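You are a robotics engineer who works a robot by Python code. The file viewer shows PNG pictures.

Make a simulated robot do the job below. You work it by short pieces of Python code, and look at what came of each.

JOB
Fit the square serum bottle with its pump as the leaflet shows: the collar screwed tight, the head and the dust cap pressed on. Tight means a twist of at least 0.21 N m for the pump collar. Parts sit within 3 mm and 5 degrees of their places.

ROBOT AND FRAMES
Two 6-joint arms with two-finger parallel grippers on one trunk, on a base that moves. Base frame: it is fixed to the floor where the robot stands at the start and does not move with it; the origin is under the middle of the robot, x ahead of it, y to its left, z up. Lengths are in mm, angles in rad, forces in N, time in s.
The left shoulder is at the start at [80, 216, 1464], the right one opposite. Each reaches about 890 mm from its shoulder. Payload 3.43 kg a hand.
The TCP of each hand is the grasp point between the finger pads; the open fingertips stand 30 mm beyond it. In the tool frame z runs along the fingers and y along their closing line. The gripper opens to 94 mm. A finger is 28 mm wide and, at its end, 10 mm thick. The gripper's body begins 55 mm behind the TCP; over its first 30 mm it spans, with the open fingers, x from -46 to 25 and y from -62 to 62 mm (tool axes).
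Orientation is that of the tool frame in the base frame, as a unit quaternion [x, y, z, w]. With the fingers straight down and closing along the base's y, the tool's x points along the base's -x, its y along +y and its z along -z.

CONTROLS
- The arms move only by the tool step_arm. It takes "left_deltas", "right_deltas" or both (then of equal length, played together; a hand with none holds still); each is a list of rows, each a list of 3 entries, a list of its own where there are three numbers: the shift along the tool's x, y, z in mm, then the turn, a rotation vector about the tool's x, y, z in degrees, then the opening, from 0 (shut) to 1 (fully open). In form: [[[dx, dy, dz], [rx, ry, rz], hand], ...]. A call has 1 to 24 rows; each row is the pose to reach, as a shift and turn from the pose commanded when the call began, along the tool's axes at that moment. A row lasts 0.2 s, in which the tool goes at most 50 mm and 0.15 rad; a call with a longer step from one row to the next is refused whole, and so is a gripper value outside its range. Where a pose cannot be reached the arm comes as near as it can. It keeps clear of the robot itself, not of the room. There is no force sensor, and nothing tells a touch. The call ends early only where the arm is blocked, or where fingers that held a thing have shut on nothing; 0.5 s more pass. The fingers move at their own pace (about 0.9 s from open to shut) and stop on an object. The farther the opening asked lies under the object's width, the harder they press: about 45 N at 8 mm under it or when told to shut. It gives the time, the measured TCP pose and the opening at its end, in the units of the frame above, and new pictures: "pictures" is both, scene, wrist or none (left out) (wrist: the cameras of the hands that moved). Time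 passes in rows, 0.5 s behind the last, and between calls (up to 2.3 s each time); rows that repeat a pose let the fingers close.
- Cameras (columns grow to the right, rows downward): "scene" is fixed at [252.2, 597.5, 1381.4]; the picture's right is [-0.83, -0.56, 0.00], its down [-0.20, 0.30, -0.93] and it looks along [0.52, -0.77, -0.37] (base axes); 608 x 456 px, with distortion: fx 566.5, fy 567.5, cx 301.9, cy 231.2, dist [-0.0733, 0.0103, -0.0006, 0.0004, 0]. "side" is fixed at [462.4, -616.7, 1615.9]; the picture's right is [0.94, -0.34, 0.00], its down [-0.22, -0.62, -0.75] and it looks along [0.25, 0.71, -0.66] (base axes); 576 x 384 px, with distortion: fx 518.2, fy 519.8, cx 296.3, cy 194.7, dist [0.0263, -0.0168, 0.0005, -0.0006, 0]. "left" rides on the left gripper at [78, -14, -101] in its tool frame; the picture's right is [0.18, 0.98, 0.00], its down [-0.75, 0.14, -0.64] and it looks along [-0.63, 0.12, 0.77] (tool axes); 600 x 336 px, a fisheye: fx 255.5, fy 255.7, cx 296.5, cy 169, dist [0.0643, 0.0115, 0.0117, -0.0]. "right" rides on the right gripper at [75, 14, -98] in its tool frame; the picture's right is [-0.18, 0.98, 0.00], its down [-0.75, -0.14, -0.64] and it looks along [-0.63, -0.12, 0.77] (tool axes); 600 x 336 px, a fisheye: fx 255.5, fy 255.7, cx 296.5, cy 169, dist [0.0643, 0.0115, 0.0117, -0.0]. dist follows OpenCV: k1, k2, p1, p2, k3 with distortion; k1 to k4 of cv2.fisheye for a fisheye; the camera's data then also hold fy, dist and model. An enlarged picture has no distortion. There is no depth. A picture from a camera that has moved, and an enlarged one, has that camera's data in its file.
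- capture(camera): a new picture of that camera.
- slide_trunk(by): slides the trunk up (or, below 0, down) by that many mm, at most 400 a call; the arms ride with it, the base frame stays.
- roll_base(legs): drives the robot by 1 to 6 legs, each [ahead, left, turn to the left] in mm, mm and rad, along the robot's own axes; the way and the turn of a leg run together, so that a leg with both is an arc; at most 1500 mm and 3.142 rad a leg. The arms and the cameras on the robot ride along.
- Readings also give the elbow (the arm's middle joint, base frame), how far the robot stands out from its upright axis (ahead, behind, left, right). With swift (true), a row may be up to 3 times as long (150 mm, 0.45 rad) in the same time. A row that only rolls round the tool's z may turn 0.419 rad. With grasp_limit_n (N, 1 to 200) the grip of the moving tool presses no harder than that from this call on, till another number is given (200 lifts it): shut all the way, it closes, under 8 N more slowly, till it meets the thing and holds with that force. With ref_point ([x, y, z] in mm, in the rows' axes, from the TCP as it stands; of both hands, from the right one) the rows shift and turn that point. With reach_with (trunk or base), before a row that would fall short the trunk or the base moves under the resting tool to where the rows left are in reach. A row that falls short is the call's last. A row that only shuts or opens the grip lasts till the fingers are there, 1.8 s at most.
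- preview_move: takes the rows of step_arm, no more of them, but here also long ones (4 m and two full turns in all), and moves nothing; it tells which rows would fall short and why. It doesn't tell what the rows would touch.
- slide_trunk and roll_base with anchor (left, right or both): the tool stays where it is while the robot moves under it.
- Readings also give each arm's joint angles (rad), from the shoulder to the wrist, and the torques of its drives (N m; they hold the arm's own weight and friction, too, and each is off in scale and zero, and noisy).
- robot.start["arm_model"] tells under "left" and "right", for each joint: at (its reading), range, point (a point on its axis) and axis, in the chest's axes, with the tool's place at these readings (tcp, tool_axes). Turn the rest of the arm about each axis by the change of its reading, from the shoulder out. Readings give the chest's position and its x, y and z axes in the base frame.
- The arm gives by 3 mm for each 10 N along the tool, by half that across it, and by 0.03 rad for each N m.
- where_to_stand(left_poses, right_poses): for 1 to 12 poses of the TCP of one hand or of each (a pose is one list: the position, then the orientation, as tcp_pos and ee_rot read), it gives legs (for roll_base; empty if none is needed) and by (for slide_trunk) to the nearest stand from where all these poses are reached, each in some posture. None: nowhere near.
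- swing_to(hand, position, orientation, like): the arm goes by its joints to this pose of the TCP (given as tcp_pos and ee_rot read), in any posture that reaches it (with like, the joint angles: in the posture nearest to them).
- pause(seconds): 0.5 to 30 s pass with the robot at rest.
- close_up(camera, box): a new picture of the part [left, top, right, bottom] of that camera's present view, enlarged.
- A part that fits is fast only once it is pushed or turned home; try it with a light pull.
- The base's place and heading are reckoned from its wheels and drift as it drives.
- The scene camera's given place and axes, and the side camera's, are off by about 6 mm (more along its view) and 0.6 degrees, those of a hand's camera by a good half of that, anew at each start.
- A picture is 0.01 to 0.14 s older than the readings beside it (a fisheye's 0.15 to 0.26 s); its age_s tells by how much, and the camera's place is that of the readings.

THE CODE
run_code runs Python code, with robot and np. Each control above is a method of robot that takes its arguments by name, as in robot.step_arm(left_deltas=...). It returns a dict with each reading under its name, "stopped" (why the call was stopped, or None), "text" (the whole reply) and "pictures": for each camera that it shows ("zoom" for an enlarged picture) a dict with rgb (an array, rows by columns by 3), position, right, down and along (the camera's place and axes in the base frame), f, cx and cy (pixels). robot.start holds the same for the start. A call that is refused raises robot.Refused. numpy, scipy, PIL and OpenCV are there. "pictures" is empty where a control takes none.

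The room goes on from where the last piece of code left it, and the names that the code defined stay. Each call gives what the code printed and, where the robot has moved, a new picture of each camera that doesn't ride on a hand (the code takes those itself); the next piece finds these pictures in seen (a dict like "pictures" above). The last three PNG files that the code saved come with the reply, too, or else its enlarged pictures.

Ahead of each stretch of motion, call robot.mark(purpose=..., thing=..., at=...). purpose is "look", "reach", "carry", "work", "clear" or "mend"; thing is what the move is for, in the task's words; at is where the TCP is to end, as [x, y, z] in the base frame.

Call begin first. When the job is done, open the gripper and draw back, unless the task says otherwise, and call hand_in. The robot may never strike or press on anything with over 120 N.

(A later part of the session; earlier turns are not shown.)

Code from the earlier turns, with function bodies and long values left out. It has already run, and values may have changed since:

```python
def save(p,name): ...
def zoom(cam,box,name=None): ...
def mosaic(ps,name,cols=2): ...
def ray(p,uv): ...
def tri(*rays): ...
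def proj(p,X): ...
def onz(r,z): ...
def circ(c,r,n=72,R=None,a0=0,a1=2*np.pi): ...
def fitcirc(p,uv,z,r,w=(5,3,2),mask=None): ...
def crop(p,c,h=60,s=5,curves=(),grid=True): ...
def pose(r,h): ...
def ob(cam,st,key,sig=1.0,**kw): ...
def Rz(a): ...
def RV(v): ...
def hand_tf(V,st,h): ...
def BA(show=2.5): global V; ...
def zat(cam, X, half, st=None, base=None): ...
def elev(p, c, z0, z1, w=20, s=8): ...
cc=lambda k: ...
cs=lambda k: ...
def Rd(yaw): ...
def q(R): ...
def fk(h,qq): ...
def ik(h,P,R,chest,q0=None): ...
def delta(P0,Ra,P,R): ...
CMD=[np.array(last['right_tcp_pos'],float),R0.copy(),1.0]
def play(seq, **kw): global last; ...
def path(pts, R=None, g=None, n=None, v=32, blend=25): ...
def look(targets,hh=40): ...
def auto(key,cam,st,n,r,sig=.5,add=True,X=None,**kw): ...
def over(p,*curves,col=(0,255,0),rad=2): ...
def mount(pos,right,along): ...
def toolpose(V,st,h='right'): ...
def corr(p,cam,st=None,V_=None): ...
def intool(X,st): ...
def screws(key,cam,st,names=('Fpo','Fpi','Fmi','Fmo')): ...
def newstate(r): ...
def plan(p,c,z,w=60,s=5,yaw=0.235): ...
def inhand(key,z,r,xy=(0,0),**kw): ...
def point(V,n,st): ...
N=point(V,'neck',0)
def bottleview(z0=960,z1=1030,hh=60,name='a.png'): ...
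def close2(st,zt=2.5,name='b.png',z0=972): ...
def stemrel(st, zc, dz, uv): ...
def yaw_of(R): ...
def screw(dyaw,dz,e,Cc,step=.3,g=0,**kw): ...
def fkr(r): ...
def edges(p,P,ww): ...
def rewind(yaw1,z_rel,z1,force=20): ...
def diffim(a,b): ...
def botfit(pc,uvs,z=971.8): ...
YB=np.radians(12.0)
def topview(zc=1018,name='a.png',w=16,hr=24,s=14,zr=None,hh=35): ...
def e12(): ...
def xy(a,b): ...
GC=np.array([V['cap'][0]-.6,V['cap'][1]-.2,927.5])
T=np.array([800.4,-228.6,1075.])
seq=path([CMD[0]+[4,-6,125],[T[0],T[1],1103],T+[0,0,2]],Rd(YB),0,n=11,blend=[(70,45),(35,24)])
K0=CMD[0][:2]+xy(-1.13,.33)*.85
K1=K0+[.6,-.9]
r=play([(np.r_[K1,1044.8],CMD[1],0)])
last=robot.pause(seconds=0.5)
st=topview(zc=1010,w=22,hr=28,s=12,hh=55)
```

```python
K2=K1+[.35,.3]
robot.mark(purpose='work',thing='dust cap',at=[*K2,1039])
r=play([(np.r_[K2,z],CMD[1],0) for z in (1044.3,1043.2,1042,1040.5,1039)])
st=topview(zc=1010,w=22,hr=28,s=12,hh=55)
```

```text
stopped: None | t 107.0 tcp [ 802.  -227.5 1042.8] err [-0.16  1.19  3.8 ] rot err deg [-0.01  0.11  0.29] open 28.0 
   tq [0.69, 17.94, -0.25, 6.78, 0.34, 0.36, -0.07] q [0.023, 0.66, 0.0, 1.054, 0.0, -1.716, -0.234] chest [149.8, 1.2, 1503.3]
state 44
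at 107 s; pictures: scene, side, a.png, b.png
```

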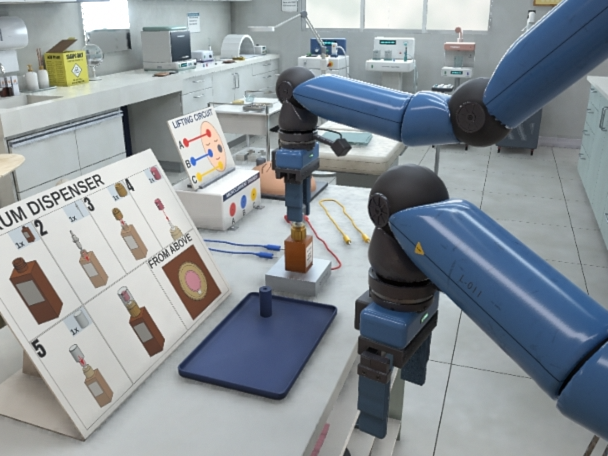

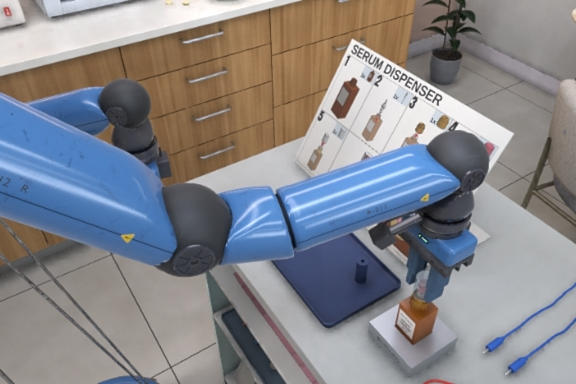

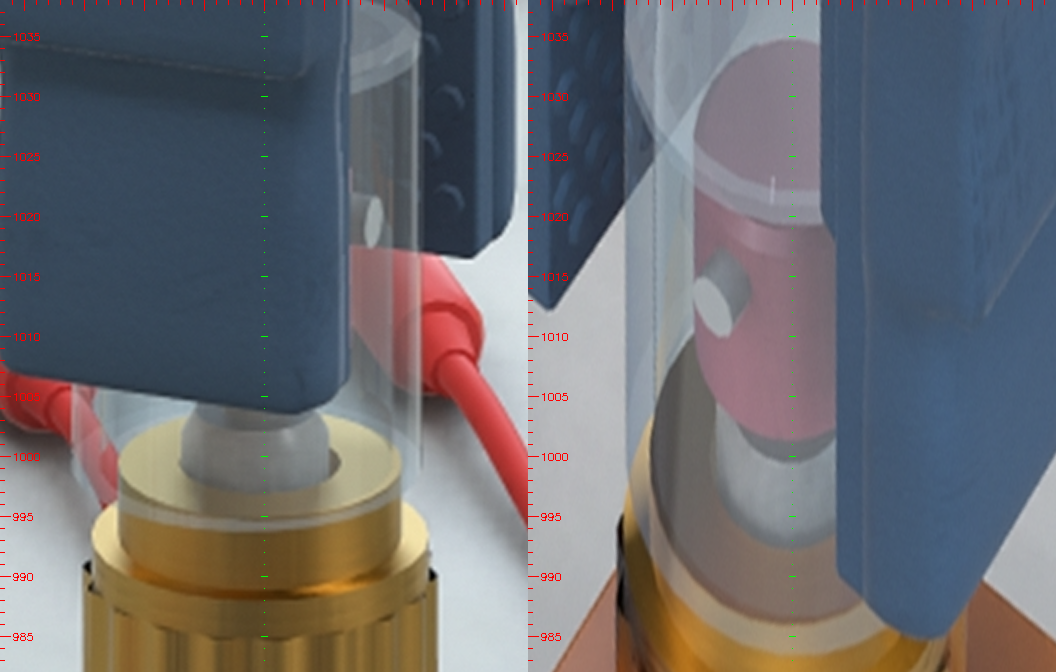

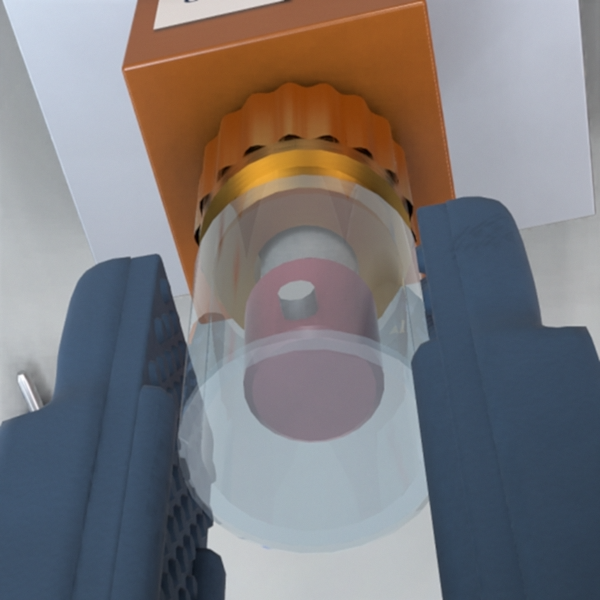

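```python
K3=K2+[-1.5,-.4]
robot.mark(purpose='mend',thing='dust cap',at=[*K3,1040.8])
r=play([(np.r_[K2+(K3-K2)*u,z],CMD[1],0) for u,z in [(.1,1040.5),(.3,1041.5),(.5,1041.6),(.7,1041.6),(.85,1041.3),(1,1040.8)]])
st=topview(zc=1010,w=22,hr=28,s=12,hh=55)
```

```text
stopped: None | t 108.5 tcp [ 801.7 -227.8 1042.8] err [1.04 1.29 2.  ] rot err deg [ 0.14 -0.22  0.17] open 28.0 
   tq [1.16, 16.75, -0.38, 6.14, -0.05, 0.0, -0.05] q [0.024, 0.656, 0.0, 1.061, 0.003, -1.717, -0.236] chest [150.3, 1.6, 1503.3]
state 45
at 109 s; pictures: scene, side, a.png, b.png
```

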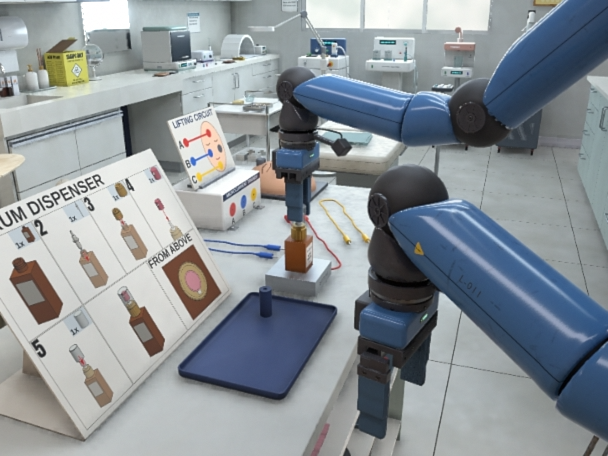

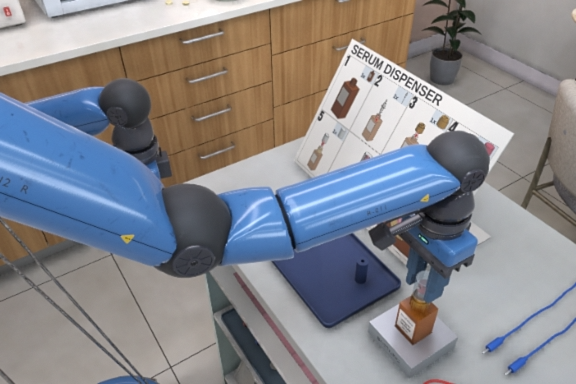

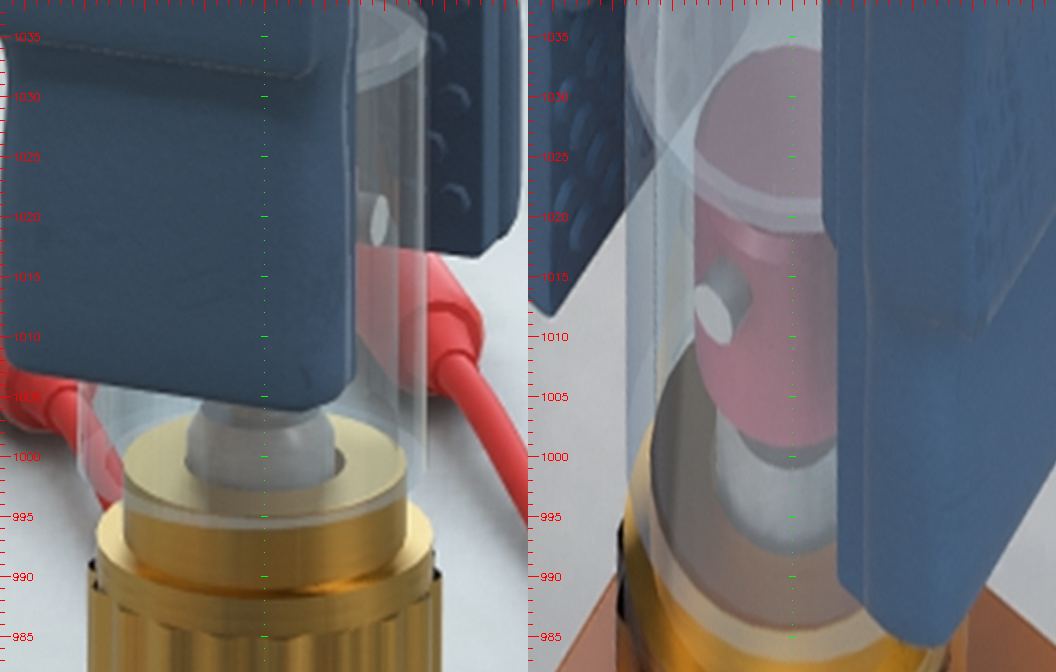

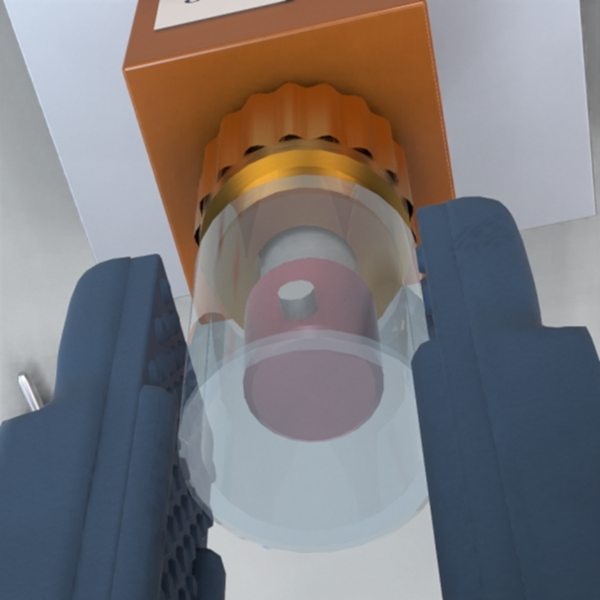

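```python
K4=K1+[-.2,.25]
robot.mark(purpose='mend',thing='dust cap',at=[*K4,1044.6])
r=play([(np.r_[K3+(K4-K3)*u,z],CMD[1],0) for u,z in [(.2,1042),(.6,1043.5),(1,1044.6)]])
last=robot.pause(seconds=1.0); print(last['right_tcp_pos'],last['chest position'],last['right_joint angles'],last['right_joint torques'])
st=topview(zc=1010,w=22,hr=28,s=12,hh=55)
```

```text
stopped: None | t 109.5 tcp [ 801.1 -228.9 1045.7] err [-0.51 -0.16  1.1 ] rot err deg [0.1  0.13 0.17] open 28.0 
   tq [0.82, 20.33, -0.34, 8.55, 0.12, -0.01, -0.06] q [0.024, 0.654, 0.0, 1.073, 0.002, -1.73, -0.236] chest [153.0, 1.4, 1502.7]
[801.3, -228.7, 1045.7] [153.0, 1.5, 1502.7] [0.024, 0.654, 0.0, 1.073, 0.002, -1.73, -0.236] [0.8, 20.86, -0.07, 8.67, 0.11, 0.03, -0.06]
state 46
at 111 s; pictures: scene, side, a.png, b.png
```

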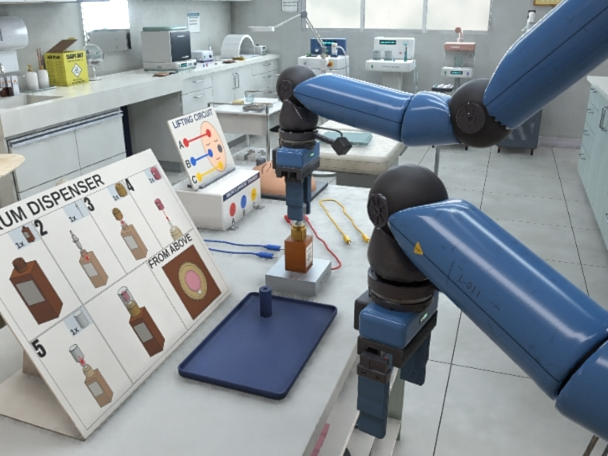

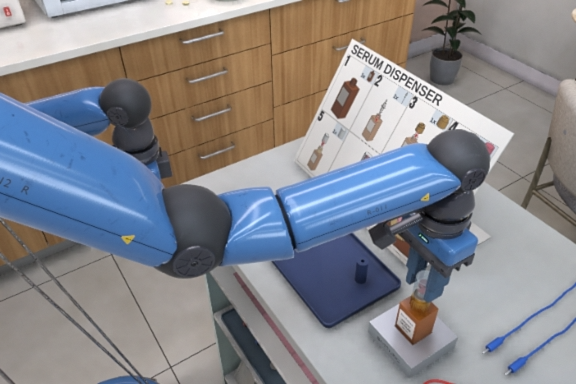

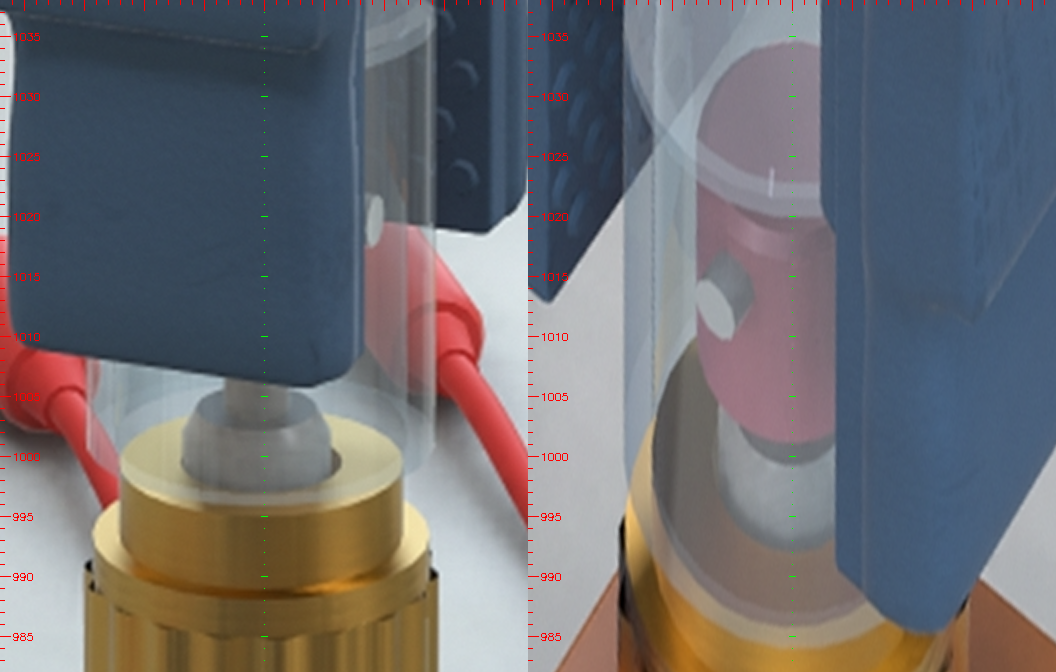

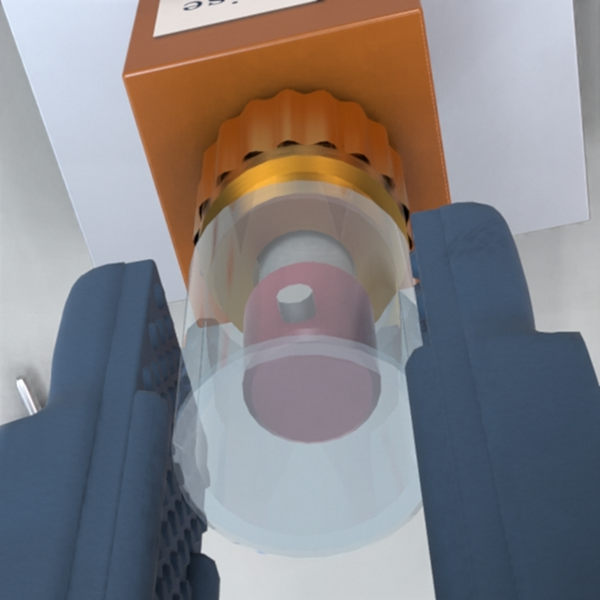

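```python
K5=K4+[-.45,.15]
robot.mark(purpose='work',thing='dust cap',at=[*K5,1040.5])
r=play([(np.r_[K5,z],CMD[1],0) for z in (1043.7,1042.7,1041.6,1040.5)])
st=topview(zc=1010,w=22,hr=28,s=12,hh=55)
```

```text
stopped: None | t 111.7 tcp [ 802.5 -228.5 1040.8] err [1.34 0.09 0.3 ] rot err deg [0.09 0.24 0.17] open 28.0 
   tq [0.52, 21.39, -0.05, 8.59, 0.11, 0.23, -0.03] q [0.023, 0.656, 0.0, 1.054, 0.002, -1.712, -0.236] chest [152.9, 1.4, 1502.7]
state 47
at 112 s; pictures: scene, side, a.png, b.png
```

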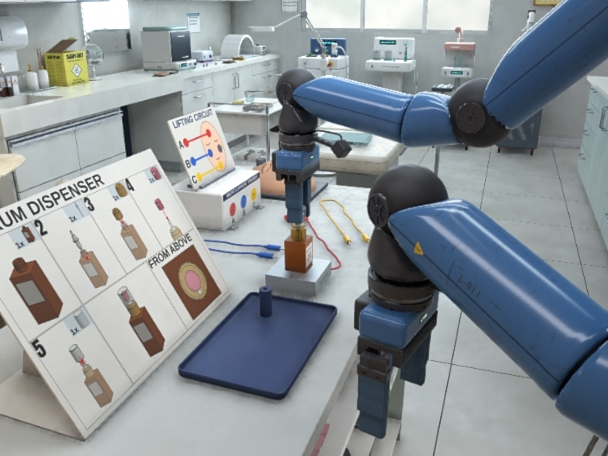

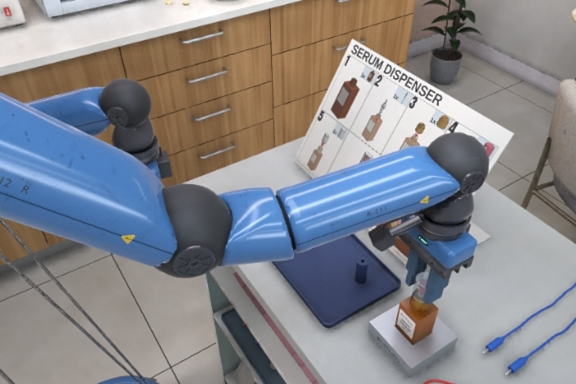

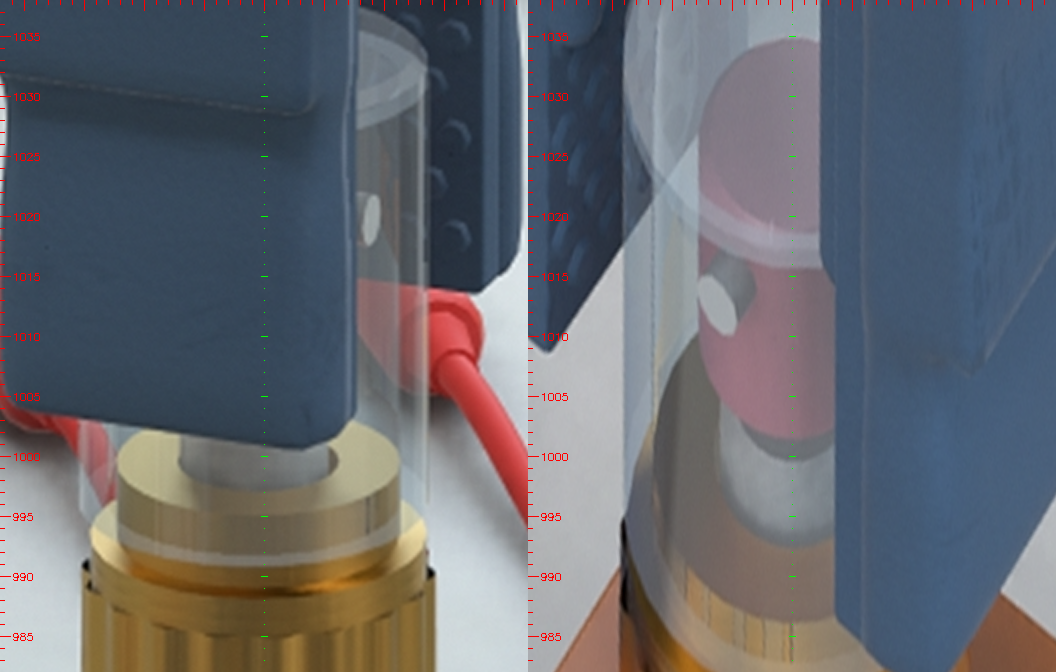

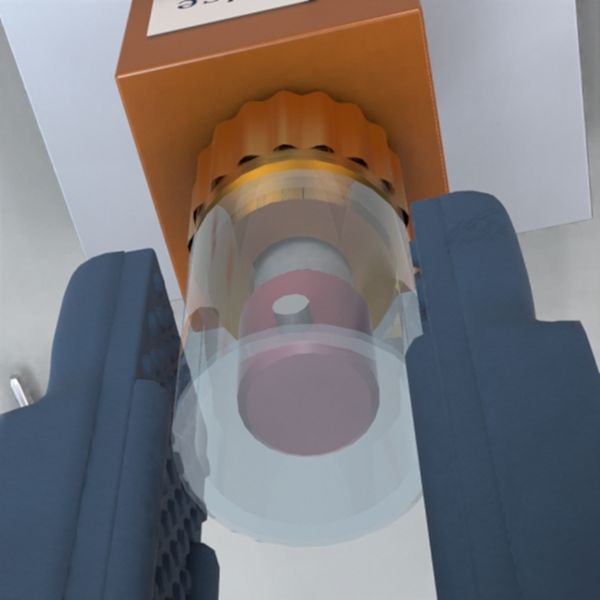

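```python
robot.mark(purpose='work',thing='dust cap',at=[*K5,1037.5])
r=play([(np.r_[K5,z],CMD[1],0) for z in (1038.5,1035.5,1032,1028.5,1025,1022)])
st=topview(zc=1010,w=22,hr=28,s=12,hh=55)
```

```text
stopped: None | t 113.0 tcp [ 801.  -228.6 1037.6] err [-0.16 -0.01 15.6 ] rot err deg [-0.09 -0.24  0.17] open 28.0 
   tq [-0.23, 5.25, -0.11, -0.13, 0.43, 1.4, -0.02] q [0.024, 0.665, 0.0, 1.018, 0.0, -1.684, -0.237] chest [147.0, 1.2, 1503.1]
state 48
at 113 s; pictures: scene, side, a.png, b.png
```

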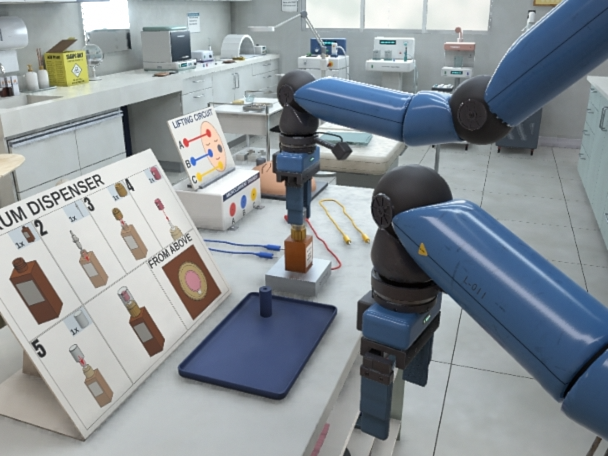

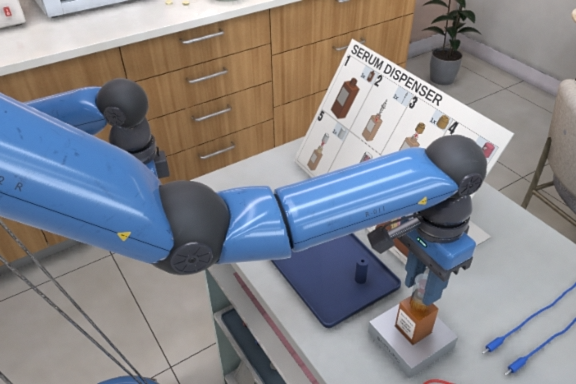

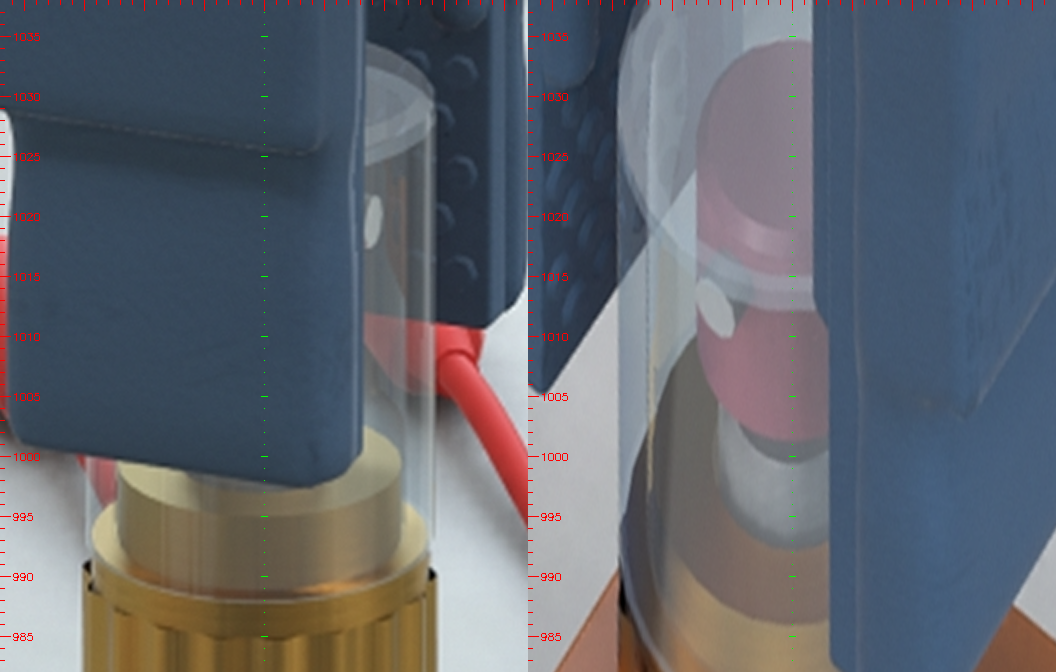

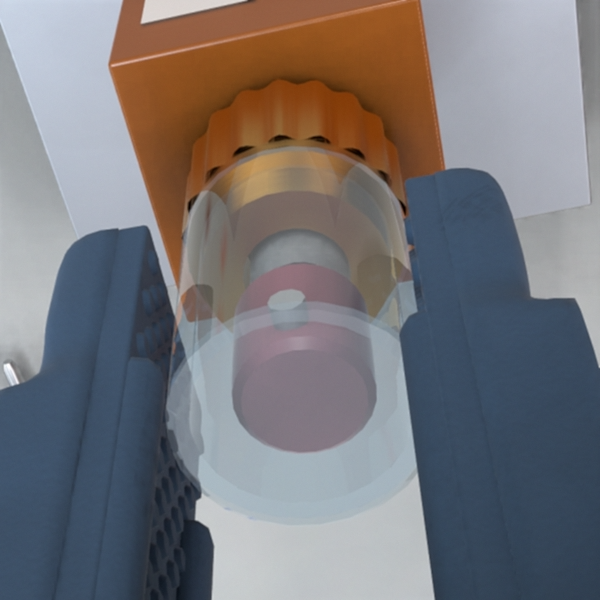

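```python
robot.mark(purpose='work',thing='dust cap',at=[*K5,1041])
r=play([(np.r_[K5,z],CMD[1],0) for z in (1024.5,1029,1033.5,1037,1039.5,1041)])
st=topview(zc=1010,w=22,hr=28,s=12,hh=55)
```

```text
stopped: None | t 114.5 tcp [ 801.6 -228.8 1041.3] err [ 0.44 -0.21  0.3 ] rot err deg [0.1  0.13 0.17] open 28.0 
   tq [0.44, 21.19, -0.29, 9.39, 0.11, 0.11, -0.04] q [0.023, 0.654, 0.0, 1.058, 0.002, -1.714, -0.236] chest [153.2, 0.1, 1503.0]
state 49
at 115 s; pictures: scene, side, a.png, b.png
```

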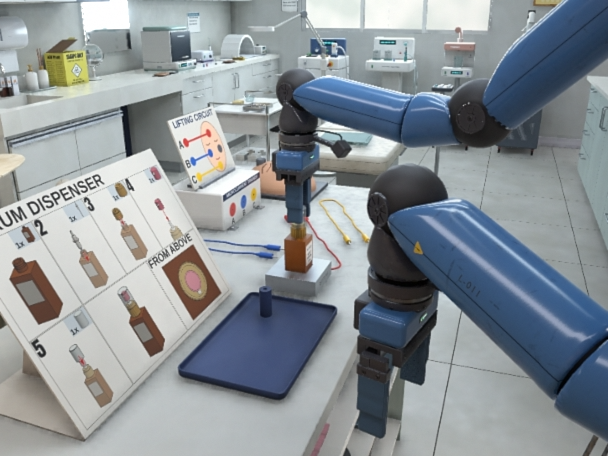

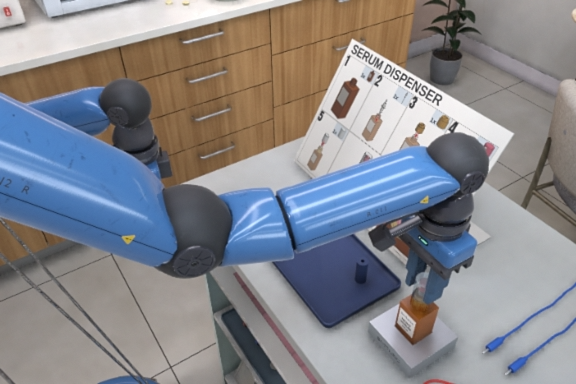

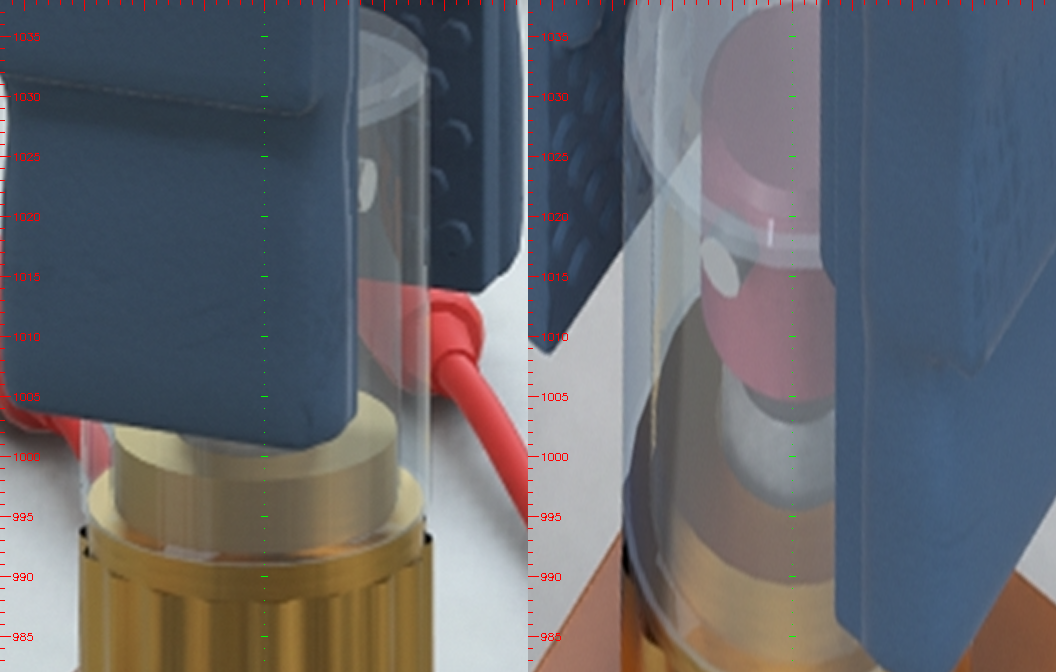

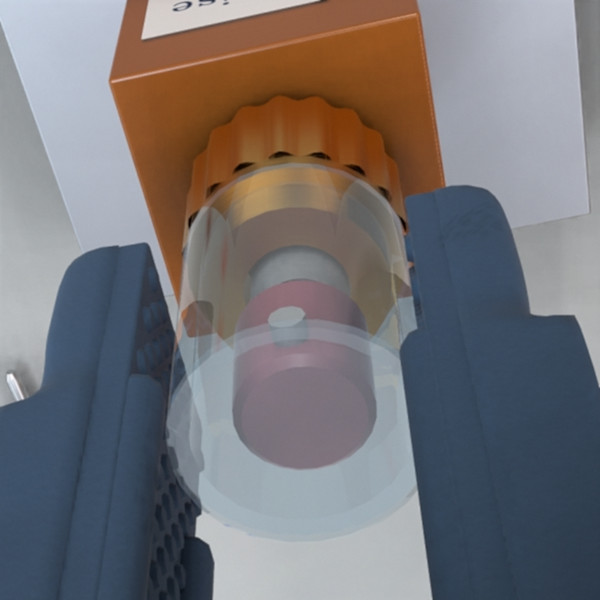

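```python
T=np.array([690,-235,1058.])
robot.mark(purpose='clear',thing='dust cap',at=T.tolist())
r=play([(np.r_[K5,1038.7],CMD[1],0),(np.r_[K5,1037],CMD[1],0),(np.r_[K5,1037],CMD[1],.55)])
r=play(path([[*K5,1082],T],g=1.0,n=7,blend=[(30,45)]))
st=topview(zc=1003,w=26,hr=38,s=10,hh=55)
a=zoom('side',[365,270,465,375]); b=zoom('scene',[245,200,356,296]); mosaic([a,b],'b.png')
mosaic([plan(cs(f'{st}s'),N,971.8,w=30,s=8,yaw=np.radians(12.3)),plan(cs(f'{st}s'),N,1020.6,w=20,s=12,yaw=np.radians(12.3)),plan(corr(a,'side'),N,971.8,w=30,s=8,yaw=np.radians(12.3))],'c.png',3)
```

```text
stopped: None | t 115.7 tcp [ 801.6 -228.2 1038.7] err [0.44 0.39 1.7 ] rot err deg [0.1  0.13 0.17] open 51.9 
   tq [0.71, 20.72, -0.24, 8.64, 0.1, 0.07, -0.05] q [0.026, 0.656, 0.0, 1.045, 0.002, -1.703, -0.237] chest [152.9, 0.3, 1503.1]
stopped: None | t 117.7 tcp [ 689.5 -235.5 1059.1] err [-0.5 -0.5  1.1] rot err deg [0.1  0.13 0.17] open 93.8 
   tq [0.7, 15.73, -0.24, 8.06, 0.09, -0.04, -0.02] q [0.045, 0.328, 0.0, 1.649, 0.002, -1.981, -0.257] chest [153.0, 0.3, 1503.1]
state 50
at 118 s; pictures: scene, side, a.png, b.png, c.png
```

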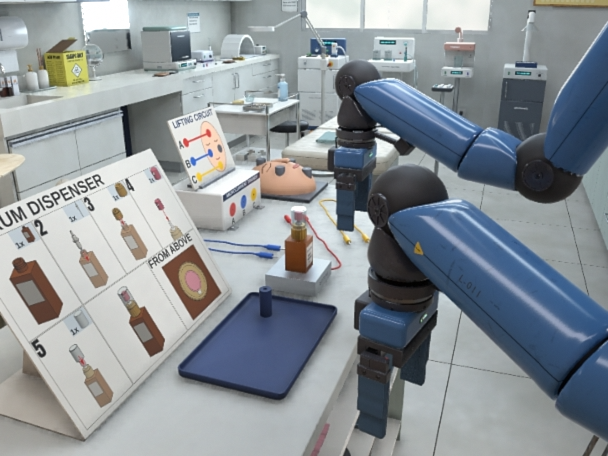

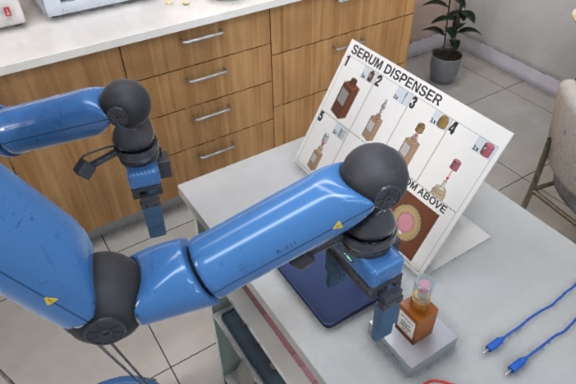

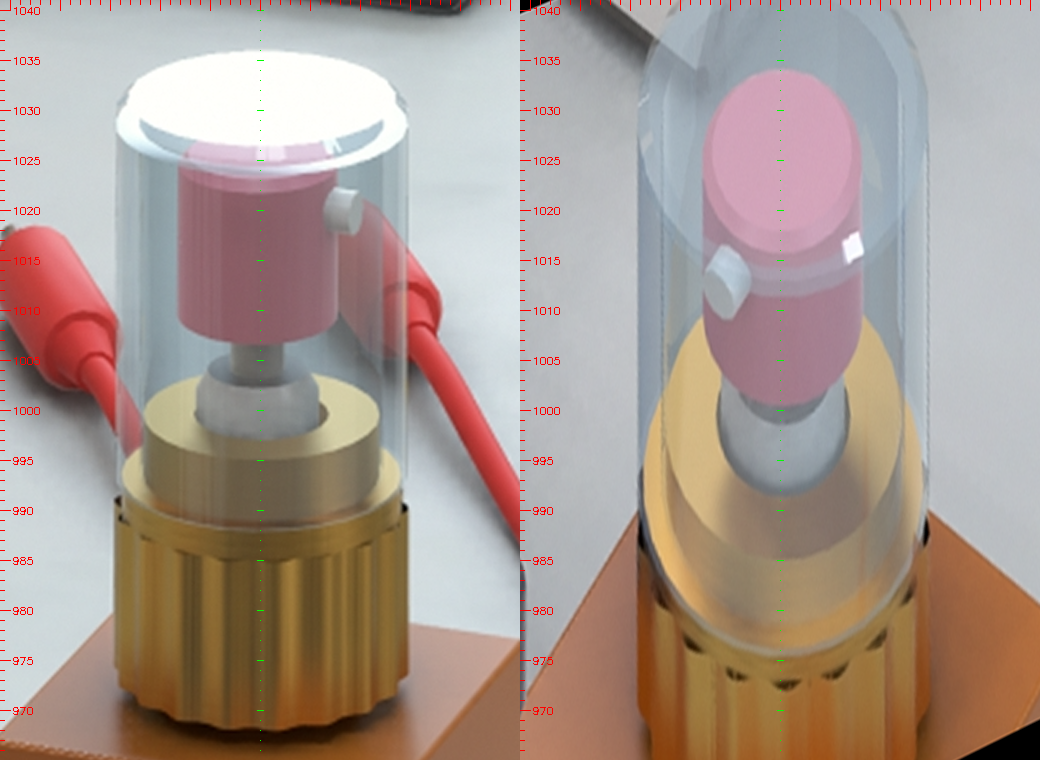

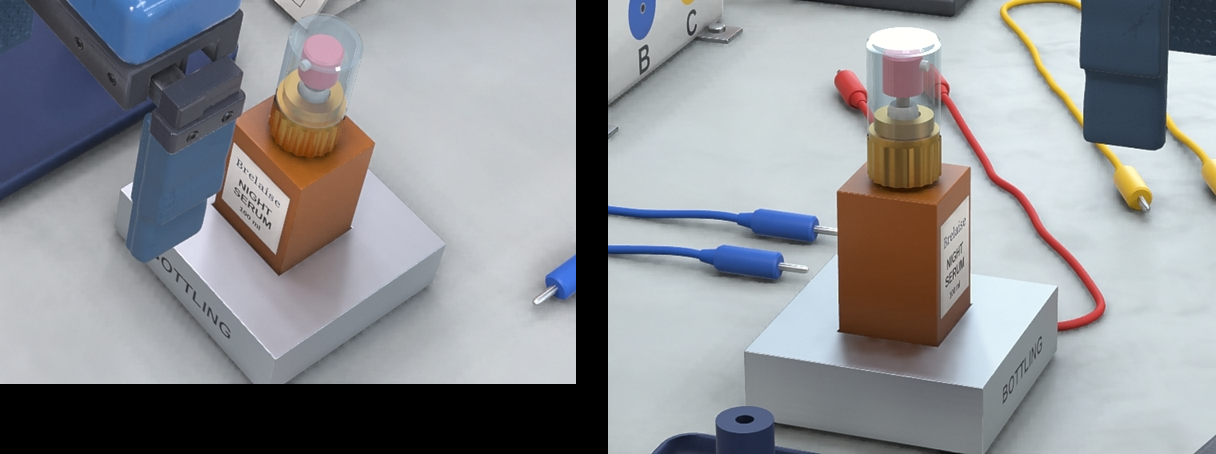

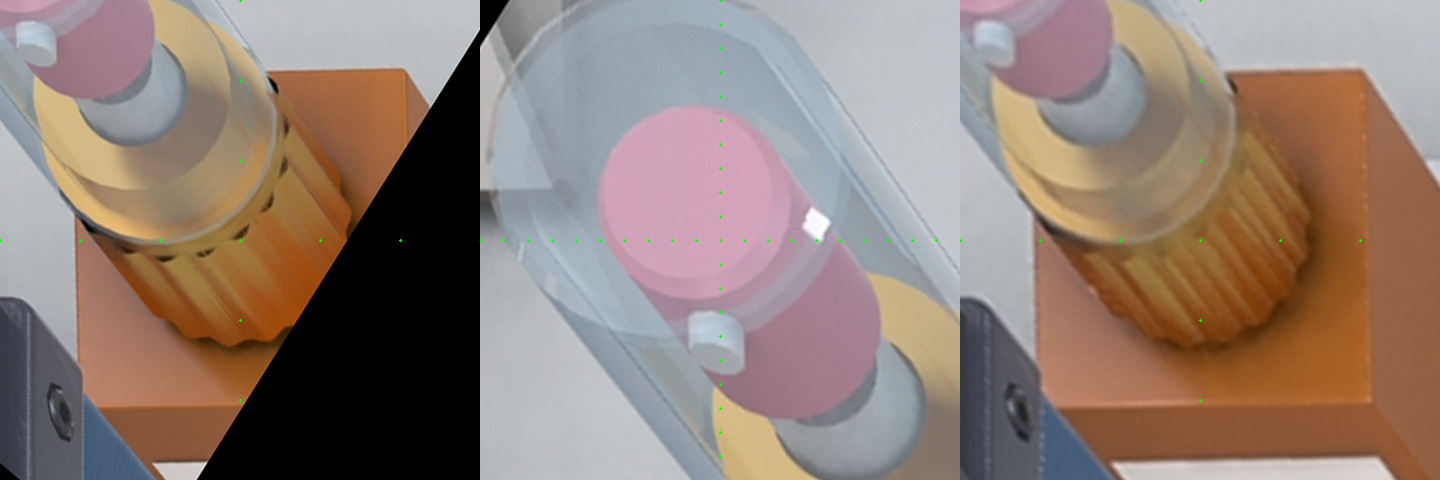

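Request:
hand_in()

```text
Handed in.
```

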